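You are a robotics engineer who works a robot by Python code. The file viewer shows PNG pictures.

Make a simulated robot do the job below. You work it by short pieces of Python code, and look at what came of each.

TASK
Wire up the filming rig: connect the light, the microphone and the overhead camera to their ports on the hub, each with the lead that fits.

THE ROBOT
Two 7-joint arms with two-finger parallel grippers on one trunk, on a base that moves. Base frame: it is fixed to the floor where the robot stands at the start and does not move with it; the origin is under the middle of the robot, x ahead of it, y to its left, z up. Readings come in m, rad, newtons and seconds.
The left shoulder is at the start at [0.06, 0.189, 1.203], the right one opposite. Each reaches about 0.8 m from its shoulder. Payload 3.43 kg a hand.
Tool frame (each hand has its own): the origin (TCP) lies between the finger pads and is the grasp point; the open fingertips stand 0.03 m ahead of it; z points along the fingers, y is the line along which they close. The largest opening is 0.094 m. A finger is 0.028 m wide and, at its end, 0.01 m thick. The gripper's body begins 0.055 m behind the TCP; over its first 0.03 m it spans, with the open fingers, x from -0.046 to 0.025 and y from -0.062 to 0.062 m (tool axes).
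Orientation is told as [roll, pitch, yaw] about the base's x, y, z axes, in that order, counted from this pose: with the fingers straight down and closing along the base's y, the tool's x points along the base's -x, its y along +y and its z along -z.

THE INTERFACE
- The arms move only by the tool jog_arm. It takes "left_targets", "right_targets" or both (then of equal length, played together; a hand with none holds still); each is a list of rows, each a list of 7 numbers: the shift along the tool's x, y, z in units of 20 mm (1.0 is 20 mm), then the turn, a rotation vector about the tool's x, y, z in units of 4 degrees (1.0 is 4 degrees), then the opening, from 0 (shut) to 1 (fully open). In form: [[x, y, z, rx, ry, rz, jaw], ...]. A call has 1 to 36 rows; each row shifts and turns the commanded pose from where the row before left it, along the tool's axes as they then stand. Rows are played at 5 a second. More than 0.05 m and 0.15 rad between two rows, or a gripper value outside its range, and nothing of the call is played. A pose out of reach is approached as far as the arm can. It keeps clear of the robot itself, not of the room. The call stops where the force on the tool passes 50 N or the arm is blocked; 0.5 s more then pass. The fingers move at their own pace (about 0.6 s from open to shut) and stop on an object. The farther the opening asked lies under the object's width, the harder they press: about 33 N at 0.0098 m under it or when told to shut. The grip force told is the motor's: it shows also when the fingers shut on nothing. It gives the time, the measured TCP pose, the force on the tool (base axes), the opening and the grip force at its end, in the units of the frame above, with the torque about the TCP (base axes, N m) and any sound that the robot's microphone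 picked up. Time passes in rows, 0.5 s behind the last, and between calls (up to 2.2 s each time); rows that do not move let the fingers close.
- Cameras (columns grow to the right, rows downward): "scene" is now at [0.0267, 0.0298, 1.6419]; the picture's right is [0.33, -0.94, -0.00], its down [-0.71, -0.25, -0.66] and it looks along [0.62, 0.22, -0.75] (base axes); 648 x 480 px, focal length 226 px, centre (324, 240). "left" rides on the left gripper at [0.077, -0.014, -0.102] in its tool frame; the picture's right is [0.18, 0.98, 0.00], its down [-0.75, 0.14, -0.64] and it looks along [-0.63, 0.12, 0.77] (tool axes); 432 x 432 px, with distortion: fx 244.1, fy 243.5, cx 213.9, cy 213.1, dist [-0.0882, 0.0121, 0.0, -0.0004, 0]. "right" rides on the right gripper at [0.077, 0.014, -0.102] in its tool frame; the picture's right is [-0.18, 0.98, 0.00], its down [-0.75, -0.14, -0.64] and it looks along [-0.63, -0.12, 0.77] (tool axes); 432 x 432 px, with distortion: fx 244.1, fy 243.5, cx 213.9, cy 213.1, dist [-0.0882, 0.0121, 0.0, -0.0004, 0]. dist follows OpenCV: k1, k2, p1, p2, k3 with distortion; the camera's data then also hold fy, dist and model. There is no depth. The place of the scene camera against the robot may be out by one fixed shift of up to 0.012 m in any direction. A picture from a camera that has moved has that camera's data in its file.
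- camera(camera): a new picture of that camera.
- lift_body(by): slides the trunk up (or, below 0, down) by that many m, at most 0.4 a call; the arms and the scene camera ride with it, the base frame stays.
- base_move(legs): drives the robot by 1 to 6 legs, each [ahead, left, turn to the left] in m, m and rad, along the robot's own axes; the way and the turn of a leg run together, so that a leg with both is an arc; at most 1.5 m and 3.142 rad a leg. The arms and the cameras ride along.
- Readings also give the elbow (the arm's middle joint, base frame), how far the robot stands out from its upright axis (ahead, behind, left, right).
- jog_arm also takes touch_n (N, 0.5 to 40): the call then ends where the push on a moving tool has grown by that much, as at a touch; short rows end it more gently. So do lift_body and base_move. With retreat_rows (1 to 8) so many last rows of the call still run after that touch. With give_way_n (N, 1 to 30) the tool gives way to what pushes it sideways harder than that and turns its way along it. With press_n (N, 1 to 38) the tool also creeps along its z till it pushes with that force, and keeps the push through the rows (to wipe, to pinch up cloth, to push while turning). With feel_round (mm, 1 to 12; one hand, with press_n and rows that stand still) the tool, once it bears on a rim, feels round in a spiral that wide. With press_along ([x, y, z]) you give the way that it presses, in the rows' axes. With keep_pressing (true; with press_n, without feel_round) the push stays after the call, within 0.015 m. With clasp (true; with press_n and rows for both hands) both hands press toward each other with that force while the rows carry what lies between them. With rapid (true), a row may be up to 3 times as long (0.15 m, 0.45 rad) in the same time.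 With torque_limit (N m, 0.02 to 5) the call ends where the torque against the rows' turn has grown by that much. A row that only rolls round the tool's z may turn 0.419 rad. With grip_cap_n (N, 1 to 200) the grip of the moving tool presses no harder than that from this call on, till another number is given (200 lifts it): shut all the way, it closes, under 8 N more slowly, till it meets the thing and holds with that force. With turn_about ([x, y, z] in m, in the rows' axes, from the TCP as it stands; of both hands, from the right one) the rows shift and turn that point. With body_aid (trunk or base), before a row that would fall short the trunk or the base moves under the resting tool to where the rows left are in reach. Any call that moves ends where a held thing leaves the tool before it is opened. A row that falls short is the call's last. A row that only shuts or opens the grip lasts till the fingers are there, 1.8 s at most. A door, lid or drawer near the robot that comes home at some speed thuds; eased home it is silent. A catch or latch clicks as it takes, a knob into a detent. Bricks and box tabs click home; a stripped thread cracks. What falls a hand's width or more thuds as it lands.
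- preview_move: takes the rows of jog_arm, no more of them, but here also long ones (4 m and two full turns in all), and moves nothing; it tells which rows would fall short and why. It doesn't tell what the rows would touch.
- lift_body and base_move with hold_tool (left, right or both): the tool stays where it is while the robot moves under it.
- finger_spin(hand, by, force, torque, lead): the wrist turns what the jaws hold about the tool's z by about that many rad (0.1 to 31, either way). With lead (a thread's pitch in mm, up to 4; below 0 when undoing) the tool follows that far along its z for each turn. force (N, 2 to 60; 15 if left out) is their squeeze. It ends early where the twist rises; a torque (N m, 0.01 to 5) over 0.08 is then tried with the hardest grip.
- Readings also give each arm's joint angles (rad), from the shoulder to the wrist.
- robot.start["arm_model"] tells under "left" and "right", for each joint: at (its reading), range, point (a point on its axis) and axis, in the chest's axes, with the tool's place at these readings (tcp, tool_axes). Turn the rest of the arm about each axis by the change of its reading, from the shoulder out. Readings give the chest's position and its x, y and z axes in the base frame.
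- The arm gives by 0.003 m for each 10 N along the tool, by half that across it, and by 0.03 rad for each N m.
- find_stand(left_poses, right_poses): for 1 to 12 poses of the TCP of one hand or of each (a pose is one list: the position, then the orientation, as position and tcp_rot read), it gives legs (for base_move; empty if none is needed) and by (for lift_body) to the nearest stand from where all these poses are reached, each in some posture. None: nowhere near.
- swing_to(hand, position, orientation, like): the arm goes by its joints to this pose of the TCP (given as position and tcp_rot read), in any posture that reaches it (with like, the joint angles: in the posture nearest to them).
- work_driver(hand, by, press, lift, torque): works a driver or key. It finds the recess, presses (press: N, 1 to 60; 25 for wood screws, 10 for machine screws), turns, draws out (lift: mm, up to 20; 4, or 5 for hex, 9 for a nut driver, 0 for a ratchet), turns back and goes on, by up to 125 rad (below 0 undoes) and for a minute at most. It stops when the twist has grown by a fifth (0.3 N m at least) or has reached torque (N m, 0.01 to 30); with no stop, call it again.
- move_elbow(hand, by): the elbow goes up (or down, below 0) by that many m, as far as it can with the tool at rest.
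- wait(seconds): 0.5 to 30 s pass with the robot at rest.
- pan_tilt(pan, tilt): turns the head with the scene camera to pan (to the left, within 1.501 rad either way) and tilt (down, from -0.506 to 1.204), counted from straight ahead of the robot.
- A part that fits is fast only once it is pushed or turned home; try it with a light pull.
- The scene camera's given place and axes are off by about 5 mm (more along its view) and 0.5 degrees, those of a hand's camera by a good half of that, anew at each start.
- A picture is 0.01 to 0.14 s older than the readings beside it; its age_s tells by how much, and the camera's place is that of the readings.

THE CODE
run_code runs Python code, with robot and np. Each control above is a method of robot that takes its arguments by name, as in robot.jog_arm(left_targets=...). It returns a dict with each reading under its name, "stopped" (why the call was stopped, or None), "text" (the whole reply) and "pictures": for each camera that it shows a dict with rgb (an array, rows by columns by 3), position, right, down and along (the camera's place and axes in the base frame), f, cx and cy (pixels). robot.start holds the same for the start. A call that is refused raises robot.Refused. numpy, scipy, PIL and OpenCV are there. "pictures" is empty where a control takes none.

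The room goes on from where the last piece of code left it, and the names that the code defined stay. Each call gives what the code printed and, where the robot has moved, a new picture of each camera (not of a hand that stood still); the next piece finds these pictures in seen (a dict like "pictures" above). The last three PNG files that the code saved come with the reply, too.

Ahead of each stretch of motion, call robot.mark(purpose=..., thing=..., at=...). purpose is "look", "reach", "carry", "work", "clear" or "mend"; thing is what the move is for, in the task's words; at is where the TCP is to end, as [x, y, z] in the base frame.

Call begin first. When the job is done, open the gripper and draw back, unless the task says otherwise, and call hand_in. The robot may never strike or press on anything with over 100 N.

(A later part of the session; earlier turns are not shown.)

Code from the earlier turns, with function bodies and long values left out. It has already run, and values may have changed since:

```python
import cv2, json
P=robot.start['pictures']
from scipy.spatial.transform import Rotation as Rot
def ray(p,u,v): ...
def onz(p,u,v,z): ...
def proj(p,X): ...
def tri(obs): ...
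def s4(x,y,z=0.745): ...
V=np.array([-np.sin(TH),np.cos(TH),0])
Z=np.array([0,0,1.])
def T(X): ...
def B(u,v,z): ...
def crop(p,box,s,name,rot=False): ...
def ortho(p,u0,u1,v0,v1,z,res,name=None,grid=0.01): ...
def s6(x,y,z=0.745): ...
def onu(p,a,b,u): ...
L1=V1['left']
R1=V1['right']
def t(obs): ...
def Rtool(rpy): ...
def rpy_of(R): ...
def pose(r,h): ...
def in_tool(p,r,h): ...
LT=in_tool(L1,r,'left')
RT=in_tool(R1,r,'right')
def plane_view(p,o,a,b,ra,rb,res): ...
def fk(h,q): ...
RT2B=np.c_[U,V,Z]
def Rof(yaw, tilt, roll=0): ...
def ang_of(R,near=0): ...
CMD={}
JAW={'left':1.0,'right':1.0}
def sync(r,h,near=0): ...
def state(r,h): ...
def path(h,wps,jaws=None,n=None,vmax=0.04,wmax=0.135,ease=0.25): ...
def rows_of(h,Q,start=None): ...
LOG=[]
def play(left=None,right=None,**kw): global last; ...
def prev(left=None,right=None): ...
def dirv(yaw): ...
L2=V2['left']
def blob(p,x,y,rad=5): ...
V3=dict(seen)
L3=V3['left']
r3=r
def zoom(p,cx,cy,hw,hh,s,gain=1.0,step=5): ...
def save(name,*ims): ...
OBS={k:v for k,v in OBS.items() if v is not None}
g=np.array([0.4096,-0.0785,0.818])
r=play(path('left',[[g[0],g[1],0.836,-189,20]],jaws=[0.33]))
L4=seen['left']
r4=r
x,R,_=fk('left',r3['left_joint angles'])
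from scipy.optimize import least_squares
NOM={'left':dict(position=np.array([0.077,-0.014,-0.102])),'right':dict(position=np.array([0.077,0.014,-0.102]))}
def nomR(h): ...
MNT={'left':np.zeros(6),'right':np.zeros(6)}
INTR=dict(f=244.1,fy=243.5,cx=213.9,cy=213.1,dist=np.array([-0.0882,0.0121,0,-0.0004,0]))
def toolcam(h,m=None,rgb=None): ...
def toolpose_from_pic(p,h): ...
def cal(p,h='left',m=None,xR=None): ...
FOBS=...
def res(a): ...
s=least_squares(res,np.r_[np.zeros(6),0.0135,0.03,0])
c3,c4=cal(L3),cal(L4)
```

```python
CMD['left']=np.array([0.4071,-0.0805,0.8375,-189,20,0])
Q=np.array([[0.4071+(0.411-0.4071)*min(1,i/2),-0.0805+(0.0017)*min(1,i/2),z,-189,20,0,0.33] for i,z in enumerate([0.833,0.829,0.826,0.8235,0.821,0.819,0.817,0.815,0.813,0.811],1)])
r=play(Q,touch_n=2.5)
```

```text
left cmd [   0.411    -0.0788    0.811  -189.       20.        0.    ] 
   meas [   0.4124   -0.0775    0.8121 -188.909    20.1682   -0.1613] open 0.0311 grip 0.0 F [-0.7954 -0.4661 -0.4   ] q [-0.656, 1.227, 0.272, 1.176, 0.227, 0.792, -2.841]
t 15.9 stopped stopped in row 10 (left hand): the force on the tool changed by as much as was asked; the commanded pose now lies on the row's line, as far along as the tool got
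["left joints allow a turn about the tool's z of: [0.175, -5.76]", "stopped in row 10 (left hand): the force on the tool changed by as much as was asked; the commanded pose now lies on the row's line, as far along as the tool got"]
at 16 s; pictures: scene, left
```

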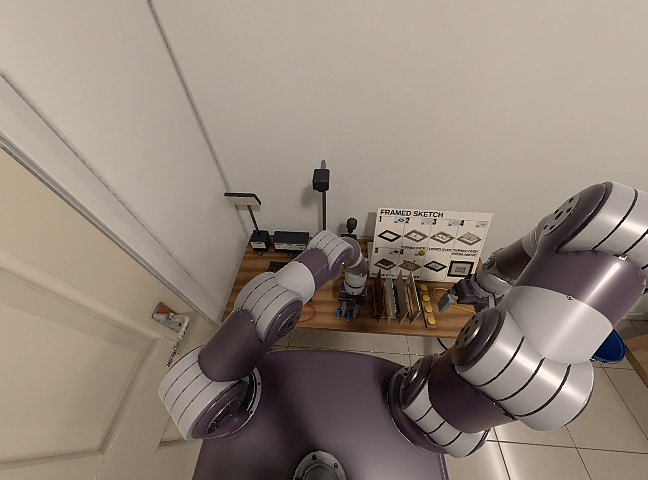

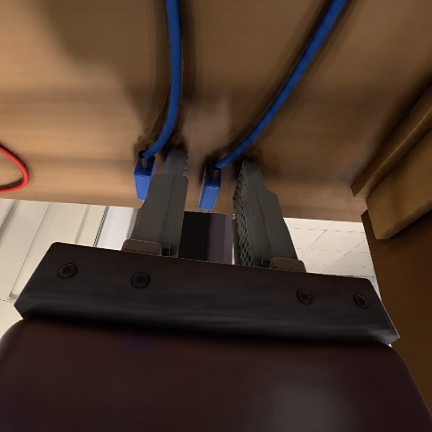

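```python
L5=seen['left']; r5=r
print(T(toolpose_from_pic(L5,'left')[0]))
save('a.png',zoom(L5,212,180,45,42,12,2.2))
```

```text
[ 0.4124 -0.0767  0.8116]
at 16 s; pictures: a.png
```

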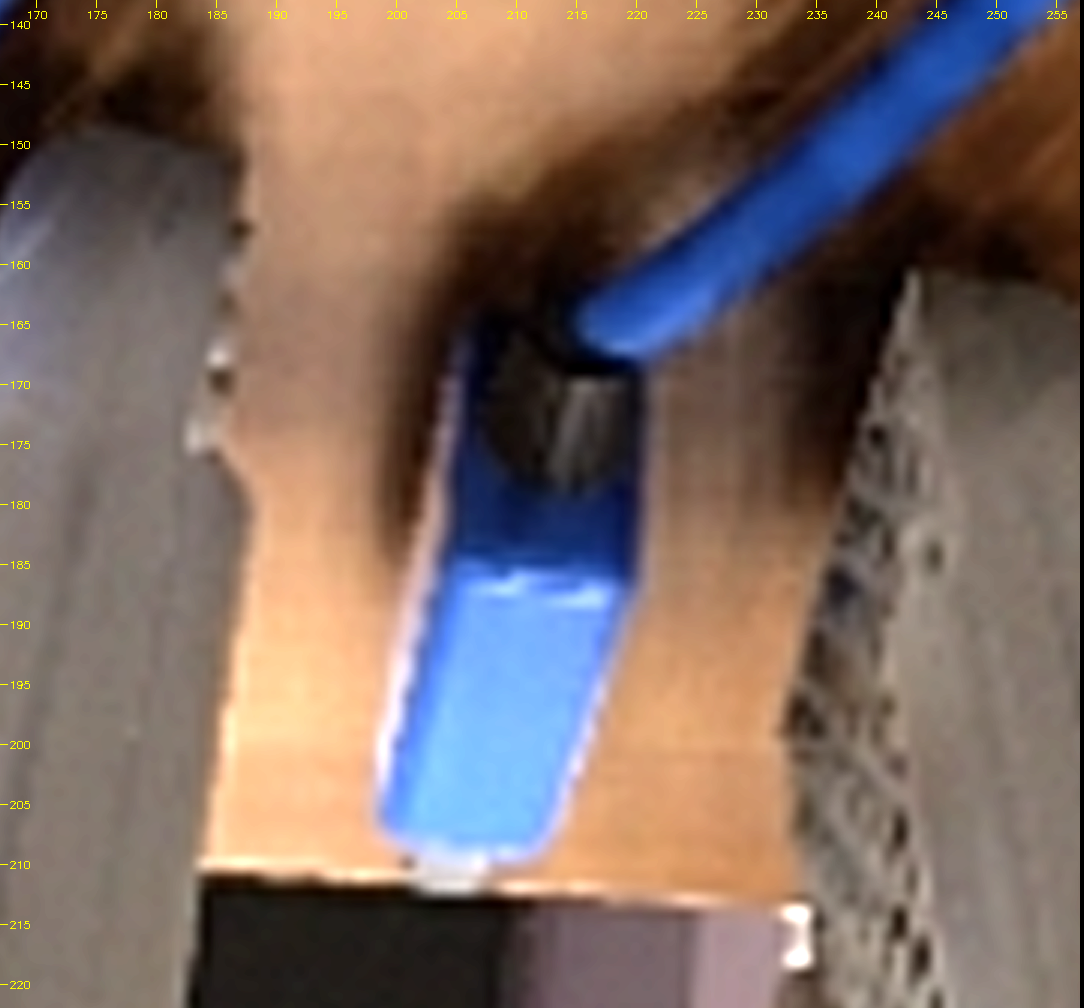

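```python
def gcam(h,tilt,rgb=None):
    c=toolcam(h,rgb=rgb); M=RT2B.T@Rof(0,tilt)
    for k in ('position','right','down','along'): c[k]=M@c[k]
    return c
G=gcam('left',20.1)
print(G['position'])
rb=onz(G,213.5,165,-0.0321); print('rear bottom',rb)
o,d=ray(G,211.5,186); rt=o+d*(rb[0]-o[0])/d[0]; print('rear top',rt)
print('front top',onz(G,205.3,209,rt[2]),'w',np.linalg.norm(onz(G,203.5,185,rt[2])-onz(G,220,187.3,rt[2])))
c5=cal(L5)
print(t([(c3,212.5,128.3),(c4,204.5,174.6),(c5,205.3,209)]),t([(c3,219,101.3),(c4,210,148.7),(c5,211.5,186)]))
print(t([(c3,212.5,128.3),(c4,204.5,174.6),(c5,205.3,209),(R1,265.5,152.5)]),t([(c3,219,101.3),(c4,210,148.7),(c5,211.5,186),(R1,262.8,174.7)]))
```

```text
[-0.1074 -0.0129  0.0683]
rear bottom [ 0.0056  0.0003 -0.0321]
rear top [ 0.0056  0.0002 -0.016 ]
front top [ 0.032   0.0004 -0.016 ] w 0.009647431732872047
(array([ 0.3832, -0.0729,  0.7976]), array([0.0003, 0.001 , 0.0007])) (array([ 0.4094, -0.0768,  0.7983]), array([0.0005, 0.0012, 0.0009]))
(array([ 0.3817, -0.0732,  0.7963]), array([0.0008, 0.0008, 0.0011, 0.0013])) (array([ 0.4093, -0.0774,  0.798 ]), array([0.0007, 0.0011, 0.0013, 0.0019]))
at 16 s; pictures: none, as the robot has not moved
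```

```python
CMD['left']=np.array([0.4120,-0.0775,0.812,-189,20,0])
p=CMD['left'].copy(); p[:3]+=0.003*dirv(-189)+[0,0,0.0005]
r=play(np.array([[*p,0.2],[*p,0.0],[*p,0.0]]))
```

```text
left cmd [   0.409    -0.077     0.8125 -189.       20.        0.    ] 
   meas [   0.4078   -0.0782    0.813  -188.9288   20.1683   -0.2151] open 0.009 grip 32.8 F [-0.1413  0.0052  0.1   ] q [-0.66, 1.22, 0.278, 1.185, 0.23, 0.784, -2.84]
t 16.7 stopped None
["left joints allow a turn about the tool's z of: [0.175, -5.76]"]
at 17 s; pictures: scene, left
```

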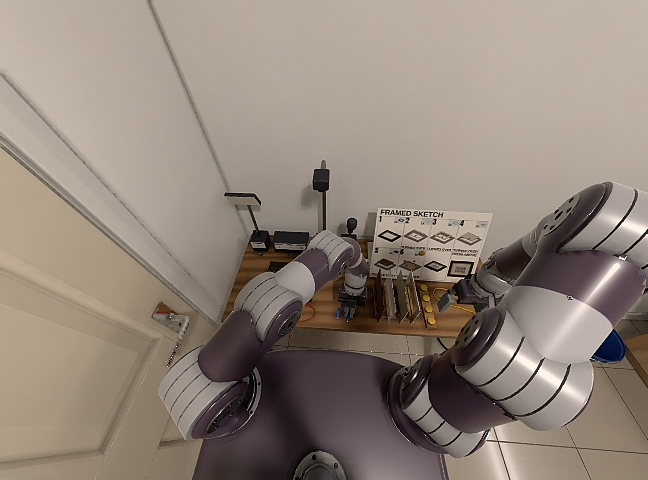

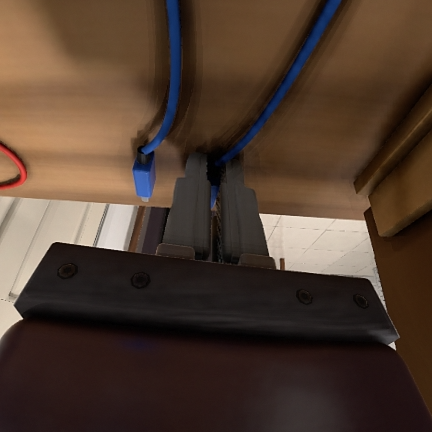

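```python
L6=seen['left']
CMD['left'][:3]=[0.4085,-0.0776,0.8127]
Q=path('left',[[0.413,-0.072,0.86,-184,20],[0.47,0.0,0.90,-110,20],[0.585,0.185,0.885,0,20]])
print(len(Q)); tx=robot.preview_move(left_targets=rows_of('left',Q))['text'];print(tx)
if 'short' not in tx:
    robot.mark(purpose="carry",thing="the blue lead's first plug to the hub's LIGHT port",at=list(B(0.649,0.232,0.849)))
    r=play(Q)
```

```text
29
every row is in reach
left cmd [ 0.585  0.185  0.885 -0.    20.     0.   ] 
   meas [ 0.5874  0.1856  0.8855  0.0544 19.767   0.    ] open 0.009 grip 32.9 F [-0.0155 -0.424   0.4   ] q [-0.024, 0.85, 0.412, 1.534, 1.66, -0.005, -1.646]
t 23.0 stopped None
["left joints allow a turn about the tool's z of: [5.76, -5.76]"]
at 23 s; pictures: scene, left
```

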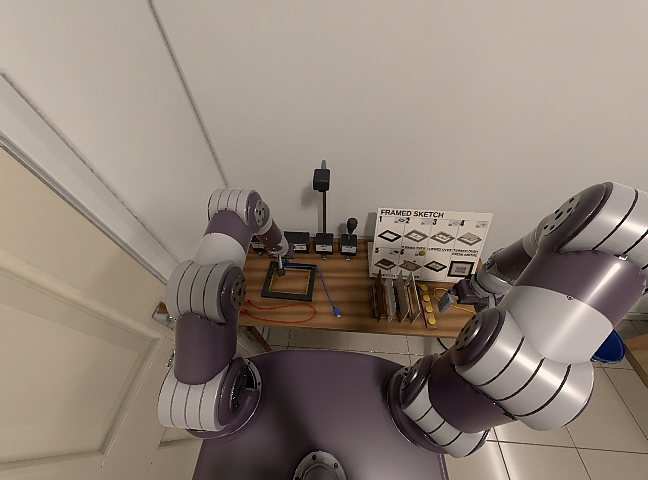

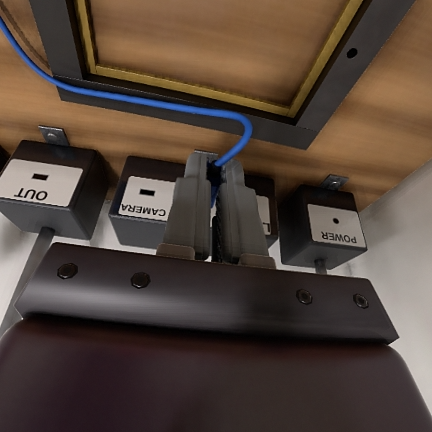

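```python
L7=seen['left']; r7=r; S7=seen['scene']
save('a.png',zoom(L7,90,180,90,65,7,1.0,10))
save('b.png',zoom(L7,290,210,90,55,7,1.0,10))
def dark(p,x,y,rad): return np.round(blob(p,x,y,rad),2)
print('power',dark(L7,336,221,6),'hcam',dark(L7,147,192,11),'camout',dark(L7,40,176,11),'frame hole L',dark(L7,352,53,9))
print(dark(L1,226,136,5),dark(L2,238,88,6),dark(L1,145,171,5),dark(L2,147,131,5),dark(L1,70,103,5),dark(L2,62,48,6),dark(P['left'],397,161,4),dark(L1,41,215,6))
```

```text
power [335.45 220.49] hcam [146.71 192.07] camout [ 39.68 176.49] frame hole L [351.61  52.69]
[225.66 136.1 ] [237.19  87.75] [144.99 170.59] [146.3  130.68] [ 69.41 102.92] [62.3  47.87] [396.96 160.54] [ 40.08 214.86]
at 23 s; pictures: a.png, b.png
```

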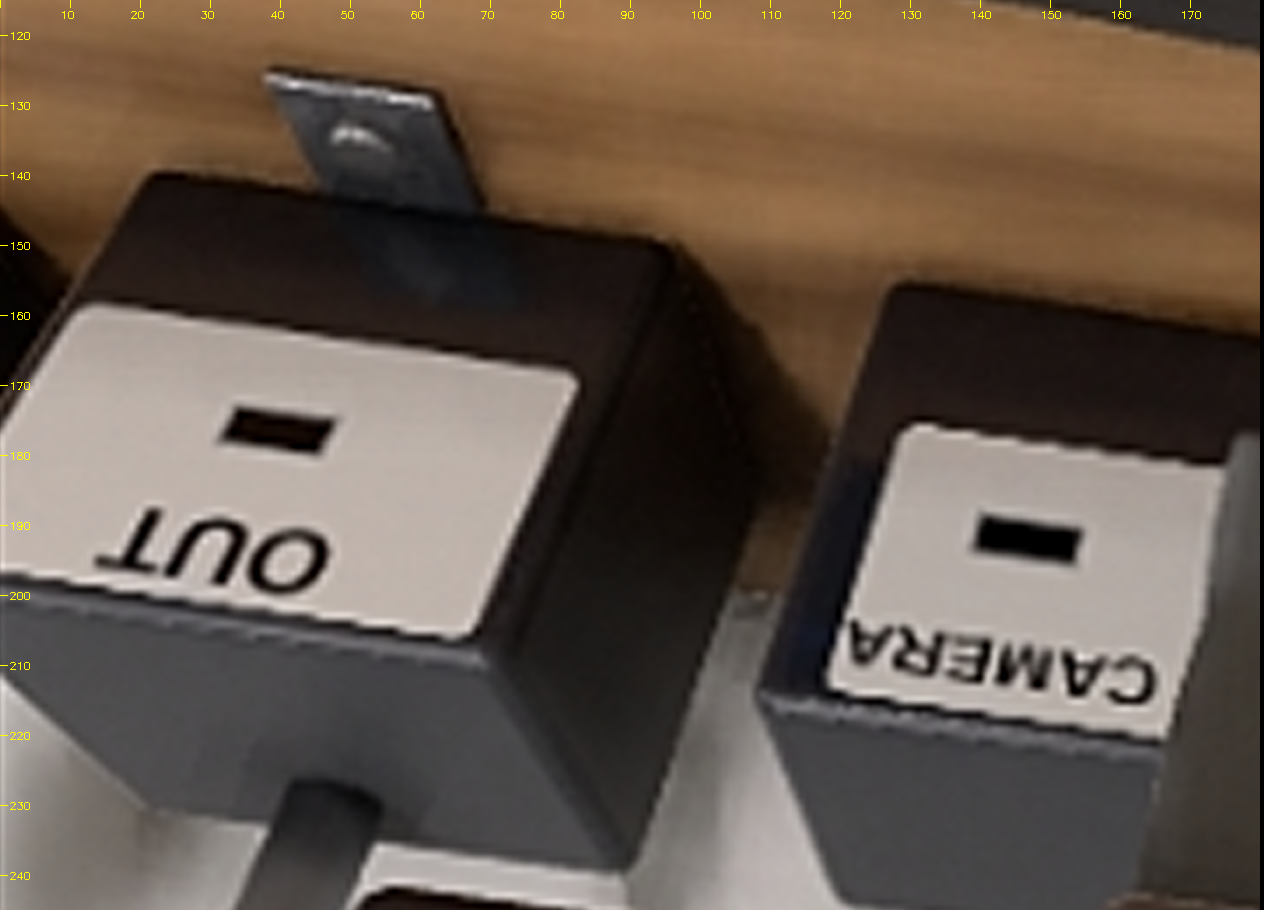

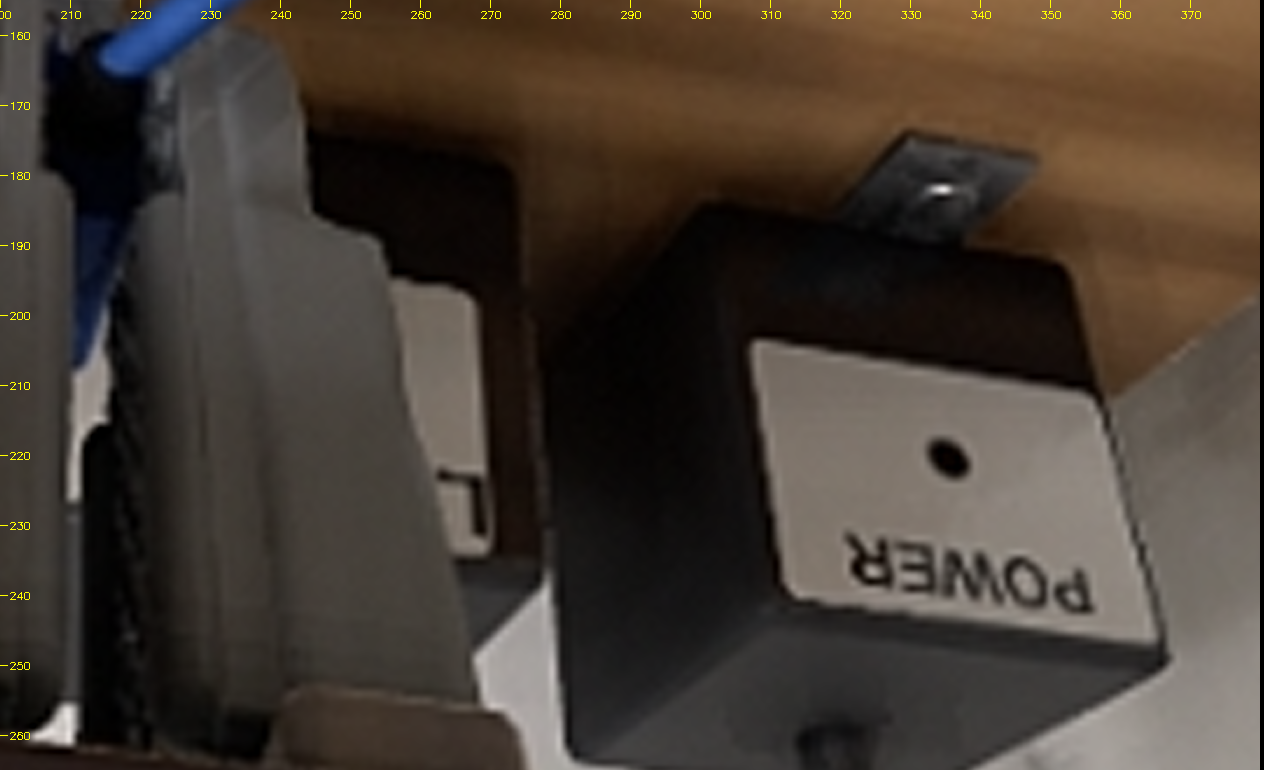

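```python
PICS={'L0':(P['left'],'left'),'L1':(L1,'left'),'L2':(L2,'left'),'L7':(L7,'left'),'R1':(R1,'right'),'L3':(L3,'left'),'L4':(L4,'left'),'L5':(L5,'left')}
OB=[('L1','power',253.1,246.1),('L2','power',265.2,218.9),('L7','power',335.45,220.49),
('L1','hlight',188,236.9),('L2','hlight',193.5,207.6),('L1','hmic',152,231.8),('L2','hmic',153.5,201.5),('R1','hmic',*blob(R1,414,291,4)),
('L7','hcam',146.71,192.07),('L2','camout',31,182.3),('L7','camout',39.68,176.49),('L0','micout',396.96,160.54),
('L1','fL',225.66,136.1),('L2','fL',237.19,87.75),('L7','fL',351.61,52.69),('L1','fF',144.99,170.59),('L2','fF',146.3,130.68),('L1','fR',69.41,102.92),('L2','fR',62.3,47.87),
('L1','fc',46.9,10.4),('R1','fc',377.5,182.9),
('L3','bf',212.5,128.3),('L4','bf',204.5,174.6),('L5','bf',205.3,209),('R1','bf',265.5,152.5),
('L3','br',219,101.3),('L4','br',210,148.7),('L5','br',211.5,186),('R1','br',262.8,174.7)]
SOCK=['power','hlight','hmic','hcam','camout','micout']
PT={'power':[0.678,0.328,0.825],'hlight':[0.678,0.232,0.825],'hmic':[0.678,0.182,0.825],'hcam':[0.678,0.132,0.825],'camout':[0.678,0.027,0.825],'micout':[0.678,-0.074,0.825],
'fL':[0.54,0.255,0.795],'fF':[0.6,0.16,0.795],'fR':[0.53,0.07,0.795],'fc':[0.447,0.068,0.795],'bf':[0.381,-0.073,0.796],'br':[0.409,-0.077,0.796]}
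FOBS_R=[]
XR={}
def bundle(verbose=True):
    pn=list(PICS); tn=list(PT); base={k:toolpose_from_pic(*PICS[k]) for k in pn}
    def unpack(a):
        m={'left':a[:6],'right':a[6:12]}; fg=a[12:15]; pl=a[15:18]
        dp={k:a[18+6*i:24+6*i] for i,k in enumerate(pn)}; o=18+6*len(pn)
        pt={k:a[o+3*i:o+3+3*i] for i,k in enumerate(tn)}
        return m,fg,pl,dp,pt
    def res(a):
        m,fg,pl,dp,pt=unpack(a); o=[]
        cs={k:cal(PICS[k][0],PICS[k][1],m[PICS[k][1]],(base[k][0]+dp[k][:3],Rot.from_rotvec(dp[k][3:]).as_matrix()@base[k][1])) for k in pn}
        for k,n,x,y in OB: o+=list((proj(cs[k],B(*pt[n]))[0]-[x,y])/(0.25 if n in SOCK or n in('fL','fF','fR') else 0.6))
        for h,F in (('left',FOBS),('right',FOBS_R)):
            c=toolcam(h,m[h])
            for s,y,px,py in F: o+=list((proj(c,[s*fg[0],y+np.sign(y)*fg[2],fg[1]])[0]-[px,py])/(0.5 if s>0 else 1.0))
            o+=list(m[h][:3]/0.002)+list(m[h][3:]/0.004)
        o+=[(fg[0]-0.0135)/0.001,(fg[1]-0.03)/0.002,fg[2]/0.001]
        for k in pn: o+=list(dp[k][:3]/0.0008)+list(dp[k][3:]/0.002)
        for n in SOCK: o+=[(pt[n][0]-pl[0]-pl[1]*(pt[n][1]-0.18))/0.0002,(pt[n][2]-pl[2])/0.0002]
        return np.array(o)
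    a0=np.r_[MNT['left'],MNT['right'],0.0138,0.029,0.001,0.678,0,0.825,np.zeros(6*len(pn)),np.concatenate([PT[k] for k in tn])]
    s=least_squares(res,a0,x_scale=0.001); m,fg,pl,dp,pt=unpack(s.x)
    MNT.update(m); PT.update(pt)
    for k in pn: XR[k]=(base[k][0]+dp[k][:3],Rot.from_rotvec(dp[k][3:]).as_matrix()@base[k][1])
    if verbose:
        print('cost',2*s.cost,'n',len(s.fun)-len(s.x),'max',np.abs(s.fun).max(),'\nmount',m,'finger',fg,'plane',pl)
        for k in tn: print(k,pt[k])
        for k in pn: print(k,T(XR[k][0]),T(dp[k][:3]),ang_of(XR[k][1]))
    return s
s=bundle()
```

```text
cost 12.969746378449539 n 43 max 1.0066024748147082 
mount {'left': array([ 0.0003,  0.0013,  0.0015, -0.0006,  0.0009,  0.0008]), 'right': array([ 0.0001,  0.0013,  0.0003, -0.0005,  0.0009, -0.0033])} finger [0.0138 0.0296 0.001 ] plane [0.6752 0.0039 0.8253]
power [0.6757 0.3275 0.8253]
hlight [0.6754 0.2329 0.8253]
hmic [0.6752 0.183  0.8253]
hcam [0.675  0.1329 0.8253]
camout [0.6746 0.0332 0.8253]
micout [ 0.6742 -0.0756  0.8253]
fL [0.5349 0.2554 0.7951]
fF [0.5995 0.1652 0.7938]
fR [0.5283 0.0809 0.7953]
fc [0.4457 0.0698 0.7943]
bf [ 0.3812 -0.0727  0.7957]
br [ 0.4087 -0.0768  0.7973]
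L0 [ 0.5149 -0.218   0.9637] [ 0.0001 -0.      0.0001] [-47.0378  -0.0387  -0.0154]
L1 [0.5075 0.2346 0.9643] [-0.0003 -0.0004  0.0001] [ 0.728  -0.1644 -0.0328]
L2 [0.5606 0.2344 0.9641] [-0.0004  0.0005 -0.    ] [ 0.7366 -0.0729  0.0303]
L7 [0.5867 0.1834 0.8859] [ 0.0007 -0.0002 -0.0001] [ 0.1728 19.7201  0.0894]
R1 [ 0.3284 -0.1235  0.9474] [-0.      0.0002 -0.0001] [ 0.8102 -0.1535 -0.1438]
L3 [ 0.4128 -0.0774  0.8916] [-0.0004  0.0001  0.0004] [172.0589  20.0764  -0.1198]
L4 [ 0.4078 -0.0801  0.837 ] [ 0.0006  0.0005 -0.0006] [171.0277  20.2426  -0.0526]
L5 [ 0.4122 -0.0773  0.8118] [-0.0002 -0.0006  0.0002] [171.0081  20.1478  -0.0986]
at 23 s; pictures: none, as the robot has not moved
```

```python
save('a.png',zoom(L5,213,185,18,35,12,2.2),zoom(L6,213,185,18,35,12,2.5),zoom(L7,213,185,18,35,12,2.5))
G=gcam('left',20.1); print(G['position'])
x,R=XR['L5']; M=(RT2B.T@Rof(0,20.1))@R.T
for n in ('bf','br'): print(n,M@(B(*PT[n])-x))
print(T(toolpose_from_pic(L6,'left')[0]))
```

```text
[-0.1071 -0.0127  0.0678]
bf [ 0.0313  0.0003 -0.0162]
br [ 0.0035  0.     -0.0146]
[ 0.4094 -0.0767  0.8116]
at 23 s; pictures: a.png
```

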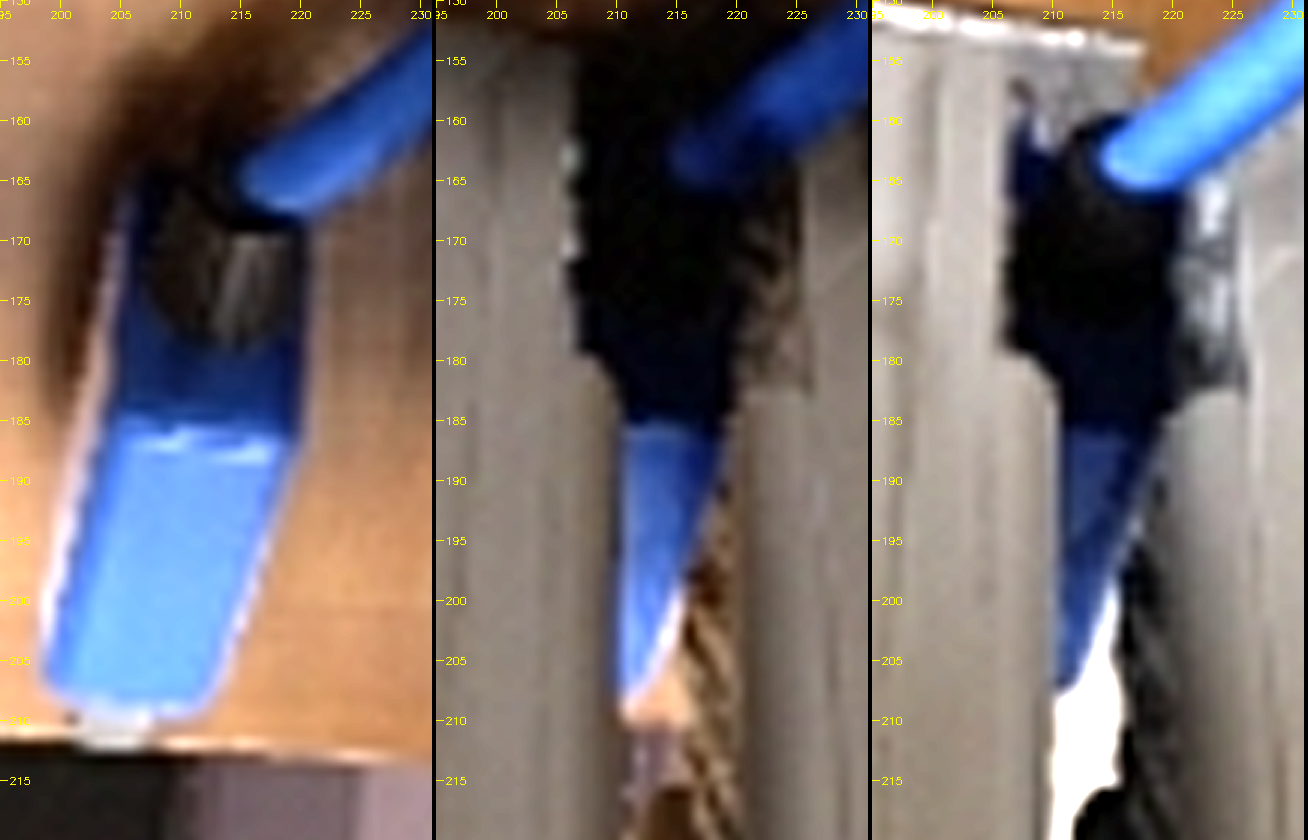

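```python
CMD['left']=np.r_[T(XR['L7'][0]),0.1,19.75,0.05]
r=play(path('left',[[0.605,0.222,0.858,-0.2,20.1],[0.625,0.2329,0.8493,-0.2,20.1]],vmax=0.025))
L8=seen['left']; print(T(toolpose_from_pic(L8,'left')[0]))
def addsock(name,p,h='left',which=SOCK,rad=None):
    PICS[name]=(p,h); c=cal(p,h)
    for n in which:
        q=proj(c,B(*PT[n]))[0]; dist=np.dot(B(*PT[n])-c['position'],c['along'])
        rr=int(np.ceil((0.009 if n in('hcam','camout') else 0.0052)*244/dist))
        x,y=blob(p,*q,rr); print(n,q,np.round([x,y],2),rr); OB.append((name,n,x,y))
c=cal(L8); print({n:proj(c,B(*PT[n]))[0] for n in SOCK})
```

```text
left cmd [ 0.625   0.2329  0.8493 -0.2    20.1     0.    ] 
   meas [ 0.6247  0.2337  0.8512 -0.5758 20.7411  0.    ] open 0.009 grip 33.3 F [-0.0052 -0.1413  0.6   ] q [0.091, 1.314, -0.202, 1.653, 1.203, 0.044, -1.307]
t 25.4 stopped None
["left joints allow a turn about the tool's z of: [2.618, -4.014]"]
[0.5861 0.1836 0.886 ]
{'power': array([334.7321, 220.9192]), 'hlight': array([249.1154, 207.7276]), 'hmic': array([199.0388, 200.2102]), 'hcam': array([146.469 , 192.2923]), 'camout': array([ 39.7087, 176.5717]), 'micout': array([-71.5928, 160.5119])}
at 25 s; pictures: scene, left
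```

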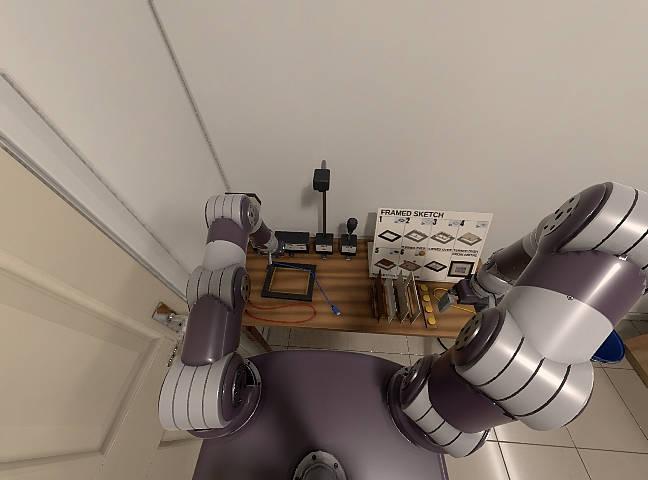

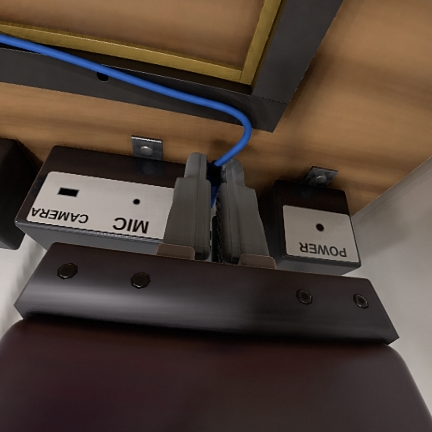

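```python
L8=seen['left']; print(T(toolpose_from_pic(L8,'left')[0]))
addsock('L8',L8,which=['power','hmic','hcam'])
s=bundle()
def tipof(name,tipG,tilt=20.1):
    x,R=XR[name]; return T(x+R@(Rof(0,tilt).T@RT2B@np.array(tipG)))
TIP=[0.042,0.0002,-0.024]
print('tip',tipof('L8',TIP),'socket',PT['hlight'])
save('a.png',zoom(L8,213,200,25,35,12,1.5))
print(proj(cal(L8,xR=XR['L8']),B(*PT['hlight'])))
```

```text
[0.6251 0.2349 0.8514]
power [316.7854 225.4341] [319.49 226.95] 7
hmic [133.4997 199.7335] [136.09 201.28] 8
hcam [ 65.3016 190.1576] [ 67.86 191.72] 13
cost 18.872218758495443 n 49 max 1.2362135140731283 
mount {'left': array([ 0.0005,  0.001 ,  0.0016, -0.0018,  0.0001, -0.0002]), 'right': array([ 0.0002,  0.0011,  0.0001, -0.0006,  0.0005, -0.0045])} finger [0.0138 0.0297 0.001 ] plane [0.675  0.0037 0.8256]
power [0.6756 0.3283 0.8257]
hlight [0.6752 0.2336 0.8256]
hmic [0.6751 0.1837 0.8257]
hcam [0.6749 0.1338 0.8257]
camout [0.6745 0.0343 0.8257]
micout [ 0.6741 -0.0754  0.8256]
fL [0.5349 0.256  0.7953]
fF [0.5996 0.1659 0.7939]
fR [0.5286 0.0815 0.7952]
fc [0.4459 0.0703 0.7941]
bf [ 0.3813 -0.0727  0.7957]
br [ 0.4088 -0.0767  0.7973]
L0 [ 0.5149 -0.218   0.9638] [ 0.0001 -0.      0.0001] [-47.0398  -0.0374  -0.0114]
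L1 [0.5075 0.2349 0.9645] [-0.0003 -0.0001  0.0002] [ 0.746  -0.1562 -0.0149]
L2 [0.5605 0.2347 0.9643] [-0.0004  0.0009  0.0001] [ 0.7572 -0.0682  0.0513]
L7 [0.5868 0.184  0.8861] [0.0007 0.0004 0.0001] [ 0.1949 19.7292  0.1052]
R1 [ 0.3283 -0.1235  0.9474] [-0.      0.0002 -0.    ] [ 0.8277 -0.1481 -0.1411]
L3 [ 0.4128 -0.0773  0.8916] [-0.0004  0.0002  0.0003] [172.0585  20.0755  -0.1223]
L4 [ 0.4078 -0.08    0.837 ] [ 0.0006  0.0005 -0.0005] [171.0275  20.2429  -0.0531]
L5 [ 0.4121 -0.0773  0.8119] [-0.0003 -0.0006  0.0002] [171.0079  20.148   -0.0988]
L8 [0.6251 0.2335 0.8507] [-0.0001 -0.0014 -0.0006] [-0.5846 20.7172 -0.0443]
tip [0.6673 0.2332 0.8272] socket [0.6752 0.2336 0.8256]
[[203.2553 210.5838]]
at 25 s; pictures: a.png
```

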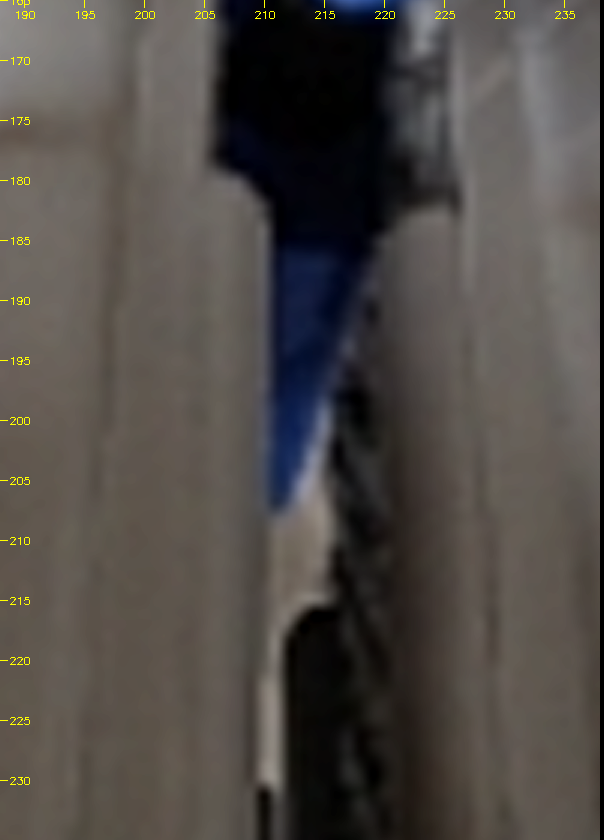

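```python
CMD['left']=np.r_[T(XR['L8'][0]),ang_of(XR['L8'][1])]
def line(h,to,n,jaw=None):
    to=np.array(list(to)+list(CMD[h][len(to):]),float); j=JAW[h] if jaw is None else jaw
    return np.array([[*(CMD[h]+(to-CMD[h])*(i+1)/n),j] for i in range(n)])
robot.mark(purpose="work",thing="the blue plug into the hub's LIGHT port",at=list(B(0.6465,0.2336,0.8495)))
Q=np.array([[u,0.2336,0.8495,-0.2,20.1,0,0] for u in (0.627,0.629,0.631,0.633,0.635,0.637,0.639,0.641,0.643,0.645,0.647,0.649)])
r=play(Q,touch_n=6)
```

```text
left cmd [ 0.649   0.2336  0.8495 -0.2    20.1     0.    ] 
   meas [ 0.6379  0.2335  0.8467 -0.1366 19.4806 -0.054 ] open 0.009 grip 33.2 F [-1.0988 -1.0211  0.6   ] q [0.086, 1.374, -0.22, 1.559, 0.372, 0.096, -0.464]
t 27.9 stopped stopped in row 10 (left hand): the force on the tool changed by as much as was asked; the commanded pose now lies on the row's line, as far along as the tool got
["left joints allow a turn about the tool's z of: [2.618, -3.491]", "stopped in row 10 (left hand): the force on the tool changed by as much as was asked; the commanded pose now lies on the row's line, as far along as the tool got"]
at 28 s; pictures: scene, left
```

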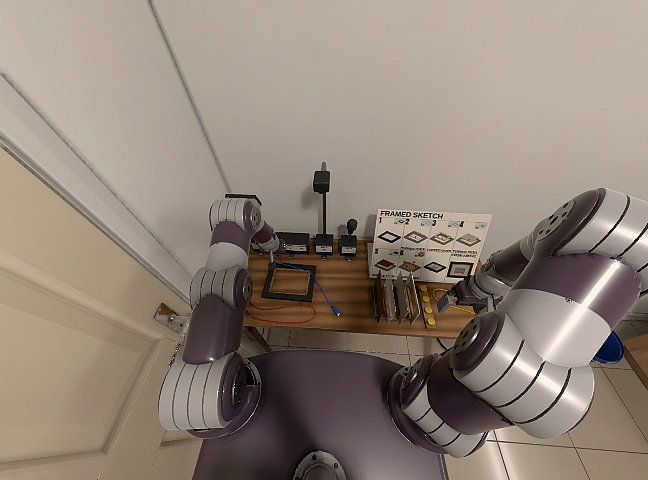

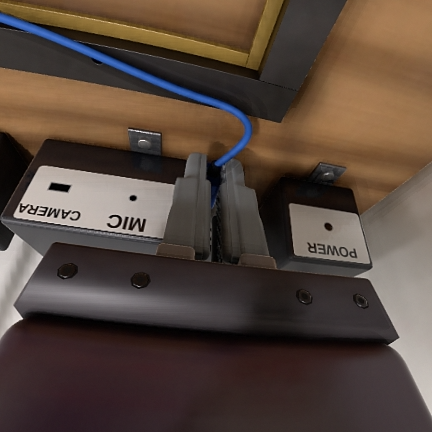

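```python
L9=seen['left']; print(T(toolpose_from_pic(L9,'left')[0]), r['chest position'], r['left_torque'])
def locate(p,h='left',which=SOCK,show=True,obs=None):
    x0,R0_=toolpose_from_pic(p,h); c=cal(p,h); ob=list(obs or [])
    for n in which:
        q=proj(c,B(*PT[n]))[0]; dist=np.dot(B(*PT[n])-c['position'],c['along'])
        rr=int(np.ceil((0.009 if n in('hcam','camout') else 0.0052)*244/dist))
        ob.append((n,*blob(p,*q,rr)))
    def res(a):
        cc=cal(p,h,None,(x0+a[:3],Rot.from_rotvec(a[3:]).as_matrix()@R0_))
        return np.r_[np.concatenate([(proj(cc,B(*PT[n]))[0]-[x,y])/0.25 for n,x,y in ob]),a[:3]/0.001,a[3:]/0.002]
    s=least_squares(res,np.zeros(6),x_scale=0.001); xR=(x0+s.x[:3],Rot.from_rotvec(s.x[3:]).as_matrix()@R0_)
    XR['now']=xR
    if show: print('obs',[(n,round(x,2),round(y,2)) for n,x,y in ob],'cost',round(2*s.cost,1),'\npose',T(xR[0]),ang_of(xR[1]))
    return np.r_[T(xR[0]),ang_of(xR[1])]
locate(L9,which=['power','hmic','hcam']); print('tip',tipof('now',TIP),PT['hlight'])
save('a.png',zoom(L8,213,190,25,35,12,1.5),zoom(L9,213,190,25,35,12,1.5))
```

```text
[0.6376 0.2333 0.8476] [0.0364, 0.0407, 1.2083] [-0.01, -0.03, 0.04]
obs [('power', np.float64(327.87), np.float64(226.25)), ('hmic', np.float64(132.65), np.float64(197.65)), ('hcam', np.float64(59.11), np.float64(186.97))] cost 1.0 
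pose [0.6372 0.2331 0.8468] [-0.0725 19.624  -0.0957]
tip [0.679  0.2332 0.8225] [0.6752 0.2336 0.8256]
at 28 s; pictures: a.png
```

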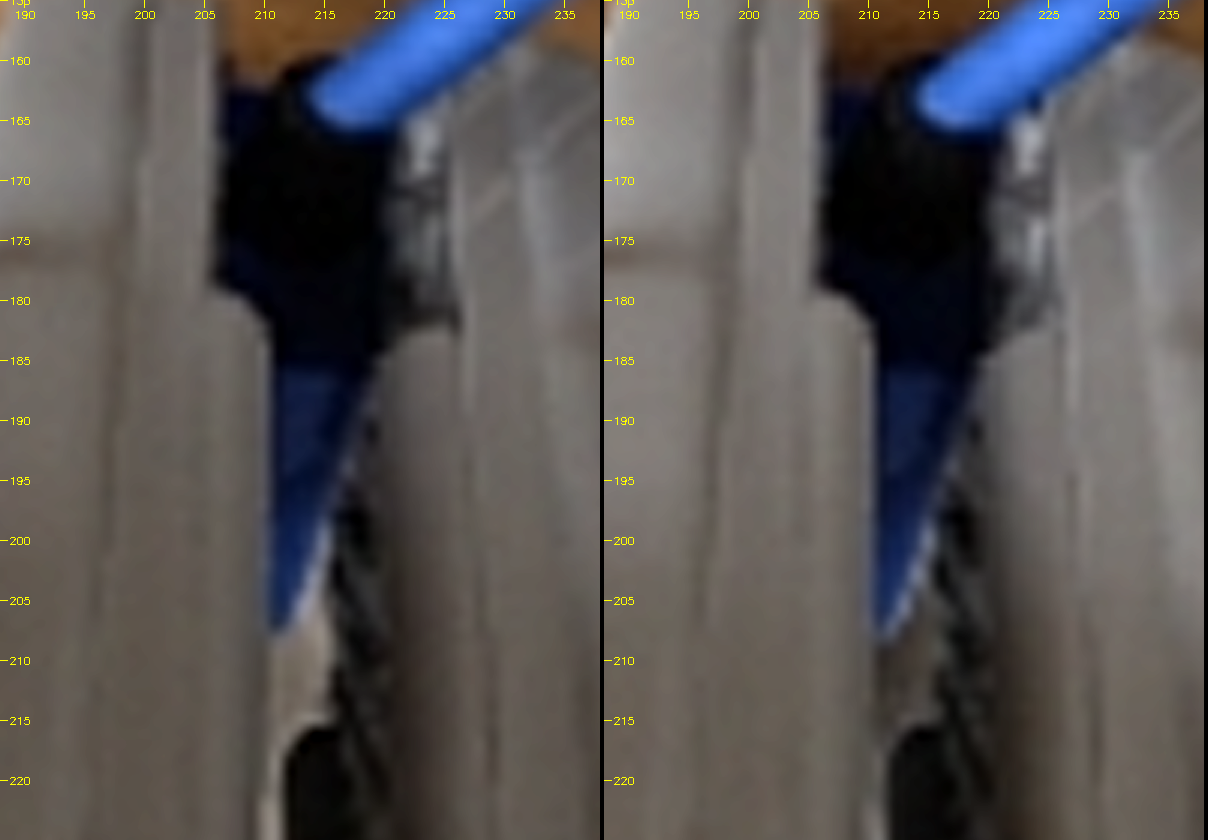

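```python
CMD['left']=np.array([0.6372,0.2331,0.8468,-0.1,19.7,0])
r=play(line('left',[0.6360,0.2334,0.8490,-0.1,19.9,0],1))
c=robot.camera(camera='left')['pictures']['left']
locate(c,which=['power','hmic','hcam']); TIP=[0.039,0.0002,-0.0235]; tp=tipof('now',TIP); print('tip',tp,PT['hlight'])
AX=[-np.cos(np.radians(20)),0,np.sin(np.radians(20))]
if np.linalg.norm((tp-PT['hlight'])[1:])<0.003:
    r=play(line('left',CMD['left'],3),press_n=15,feel_round=4,press_along=AX)
    print(r['text'])
```

```text
left cmd [ 0.636   0.2334  0.849  -0.1    19.9     0.    ] 
   meas [ 0.6376  0.2345  0.8493 -0.1175 20.0535  0.    ] open 0.009 grip 33.1 F [-0.6963  0.3086 -0.4   ] q [0.084, 1.361, -0.218, 1.571, 0.414, 0.084, -0.506]
t 28.4 stopped None
["left joints allow a turn about the tool's z of: [2.618, -3.491]"]
obs [('power', np.float64(327.28), np.float64(222.18)), ('hmic', np.float64(133.92), np.float64(193.75)), ('hcam', np.float64(61.17), np.float64(183.23))] cost 1.0 
pose [0.637  0.2329 0.8499] [-0.0566 20.0504  0.0351]
tip [0.676  0.2331 0.8264] [0.6752 0.2336 0.8256]
left cmd [ 0.636   0.2334  0.849  -0.1    19.9     0.    ] 
   meas [ 0.6383  0.2327  0.8503  0.3046 19.5975  0.8636] open 0.009 grip 32.8 F [-11.8773   2.2045   2.3   ] q [0.075, 1.353, -0.192, 1.543, 0.143, 0.098, -0.225]
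t 45.5 stopped None
["left joints allow a turn about the tool's z of: [2.618, -3.316]", 'the left tool went since the first touch: [0.0005, -0.0003, 0.0007]']
time_s: 45.5
left_position: [0.264, 0.626, 0.8503]
left_tcp_rot: [0.016, -0.342, 0.822]
left_force: [-9.7, -7.2, 2.3]
left_mean force: [-5.43, -5.62, 0.38]
left_torque: [-0.03, 0.12, 0.06]
left_opening: 0.009
left_grip_force: 32.8
left_joint angles: [0.075, 1.353, -0.192, 1.543, 0.143, 0.098, -0.225]
left_elbow: [0.1267, 0.4608, 1.2743]
right_position: [0.5212, 0.0049, 1.0207]
right_tcp_rot: [-0.004, 0.0, 0.818]
right_force: [-0.4, -0.5, 0.3]
right_mean force: [0.02, 0.02, -0.01]
right_torque: [-0.01, -0.01, -0.03]
right_opening: 0.0939
right_grip_force: 0.1
right_joint angles: [0.677, 0.176, 0.583, 1.944, -0.005, 0.436, -0.658]
right_elbow: [0.3757, -0.0145, 1.4548]
left joints allow a turn about the tool's z of: [2.618, -3.316]
the left tool went since the first touch: [0.0005, -0.0003, 0.0007]
trunk travel left (down, up): [-0.781, 0.209]
robot x, y, heading: [0.0338, 0.0389, 0.831]
stands out: [0.612, 0.254, 0.273, 0.445]
chest position: [0.0354, 0.0381, 1.208]
chest axes: [[0.6715, 0.741, -0.0001], [-0.741, 0.6715, 0.0], [0.0001, 0.0001, 1.0]]
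head pan, tilt: [0.051, 0.902]
at 46 s; pictures: scene, left
```

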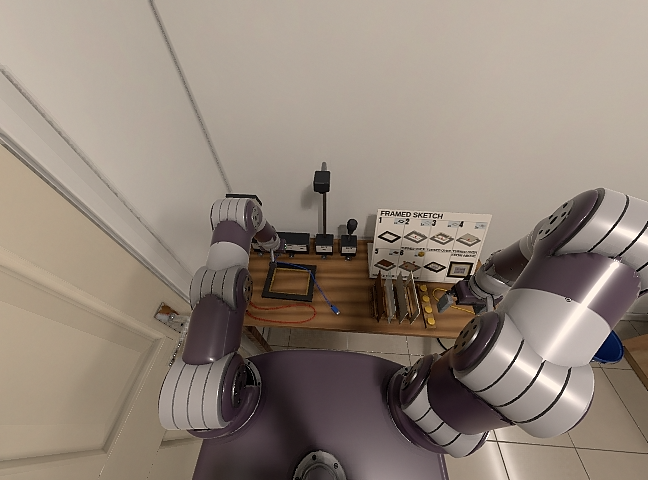

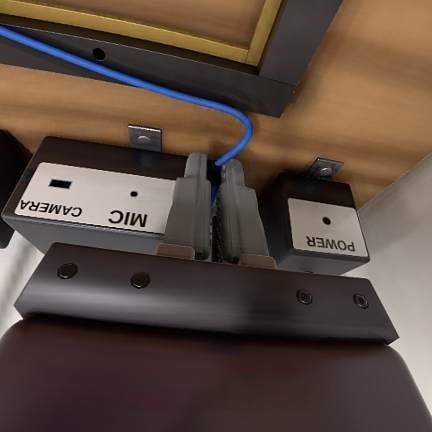

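```python
L10=seen['left']
locate(L10,which=['power','hmic','hcam']); tp=tipof('now',TIP); print('tip',tp,PT['hlight'])
save('a.png',zoom(L8,213,190,20,35,10,1.5),zoom(L9,213,190,20,35,10,1.5),zoom(L10,213,190,20,35,10,1.5))
ims=[]
for nm,n in (('L7','power'),('L8','power'),('L1','hlight'),('L8','hmic'),('L7','hcam')):
    c=cal(PICS[nm][0],xR=XR[nm]); im=plane_view(c,B(*PT[n]),-V,-Z,(-0.0119,0.012),(-0.0119,0.012),0.0001); ims.append(im)
    aa,bb=np.meshgrid(np.arange(-0.009,0.009,0.0001),np.arange(-0.007,0.007,0.0001)); q=proj(c,B(*PT[n])+aa.reshape(-1,1)*V+bb.reshape(-1,1)*Z).astype('float32').reshape(*aa.shape,2)
    gg=cv2.remap(np.asarray(c['rgb']).astype('uint8'),q[...,0],q[...,1],cv2.INTER_CUBIC).mean(2); th=(np.percentile(gg,80)+gg.min())/2
    A=(gg<th).sum()*0.01; print(nm,n,'dia',2*np.sqrt(A/np.pi),'w',(gg<th).any(0).sum()/10,'h',(gg<th).any(1).sum()/10)
save('b.png',*ims)
save('c.png',zoom(seen['scene'],280,255,45,35,12,1.5,10))
```

```text
obs [('power', np.float64(326.13), np.float64(220.43)), ('hmic', np.float64(133.57), np.float64(193.59)), ('hcam', np.float64(59.93), np.float64(183.54))] cost 0.9 
pose [0.6373 0.2326 0.8508] [ 0.3066 19.5204  0.8086]
tip [0.6761 0.2333 0.8269] [0.6752 0.2336 0.8256]
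L7 power dia 6.61426570052188 w 6.9 h 6.6
L8 power dia 6.768394109356455 w 6.9 h 6.8
L1 hlight dia 6.219406512606668 w 6.3 h 6.4
L8 hmic dia 4.637350095752627 w 4.7 h 4.6
L7 hcam dia 9.842804323915951 w 13.7 h 5.9
at 46 s; pictures: a.png, b.png, c.png
```

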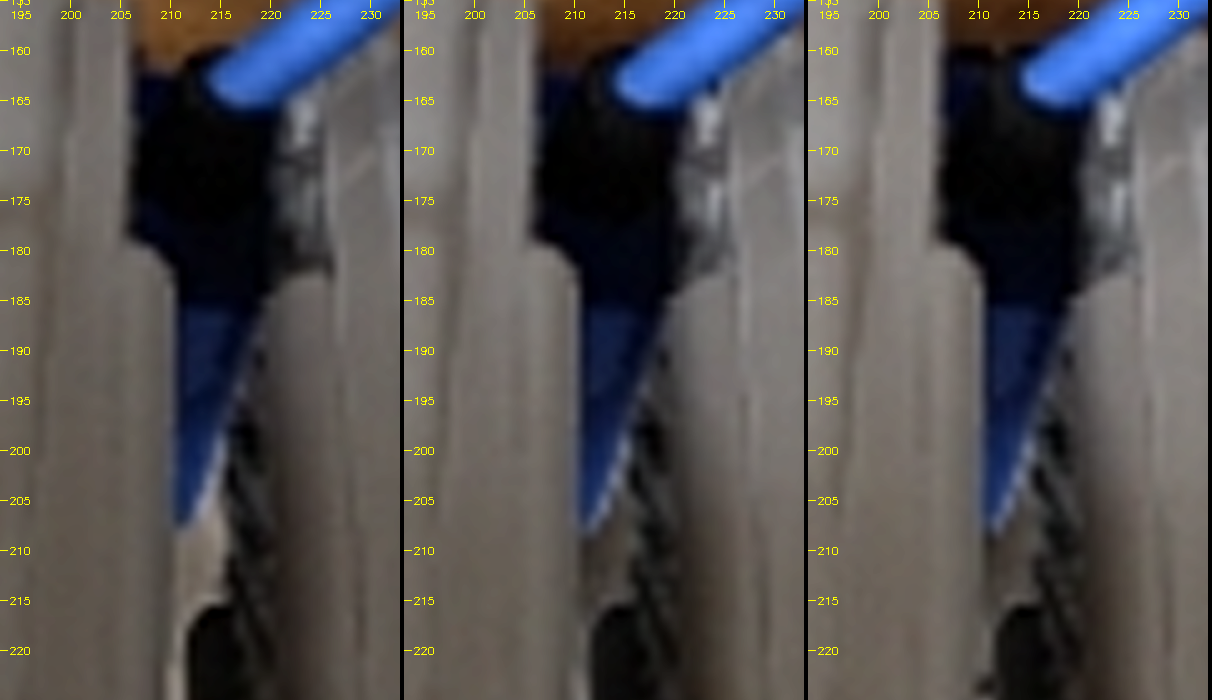

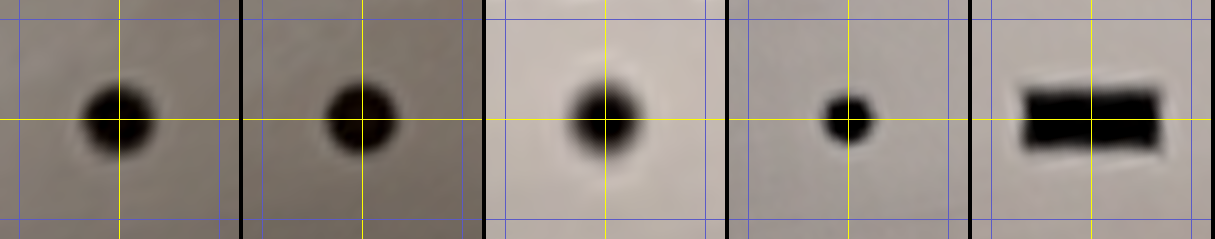

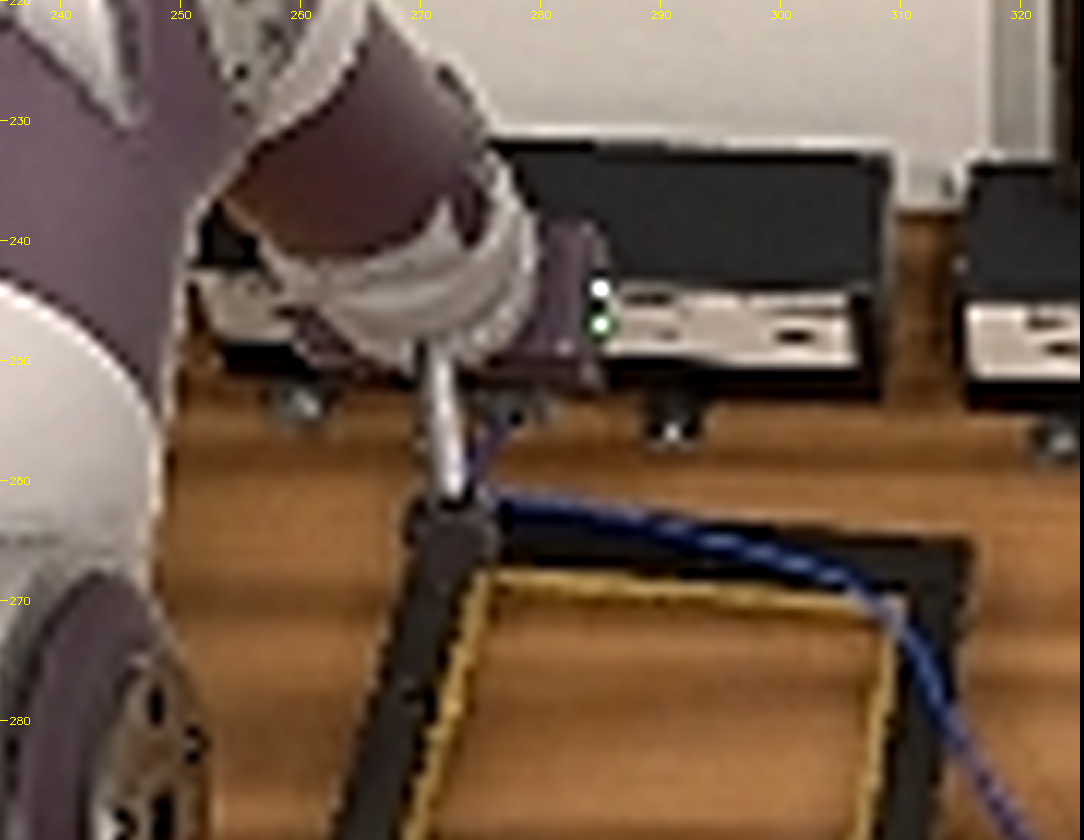

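```python
save('a.png',zoom(L4,149,145,20,35,12,1.7),zoom(L6,146,178,20,35,12,2.0),zoom(L3,167,100,18,35,12,1.4))
save('b.png',zoom(L1,328,52,30,18,14,1.1),zoom(R1,265,160,16,24,14,1.5))
```

```text
at 46 s; pictures: a.png, b.png
```

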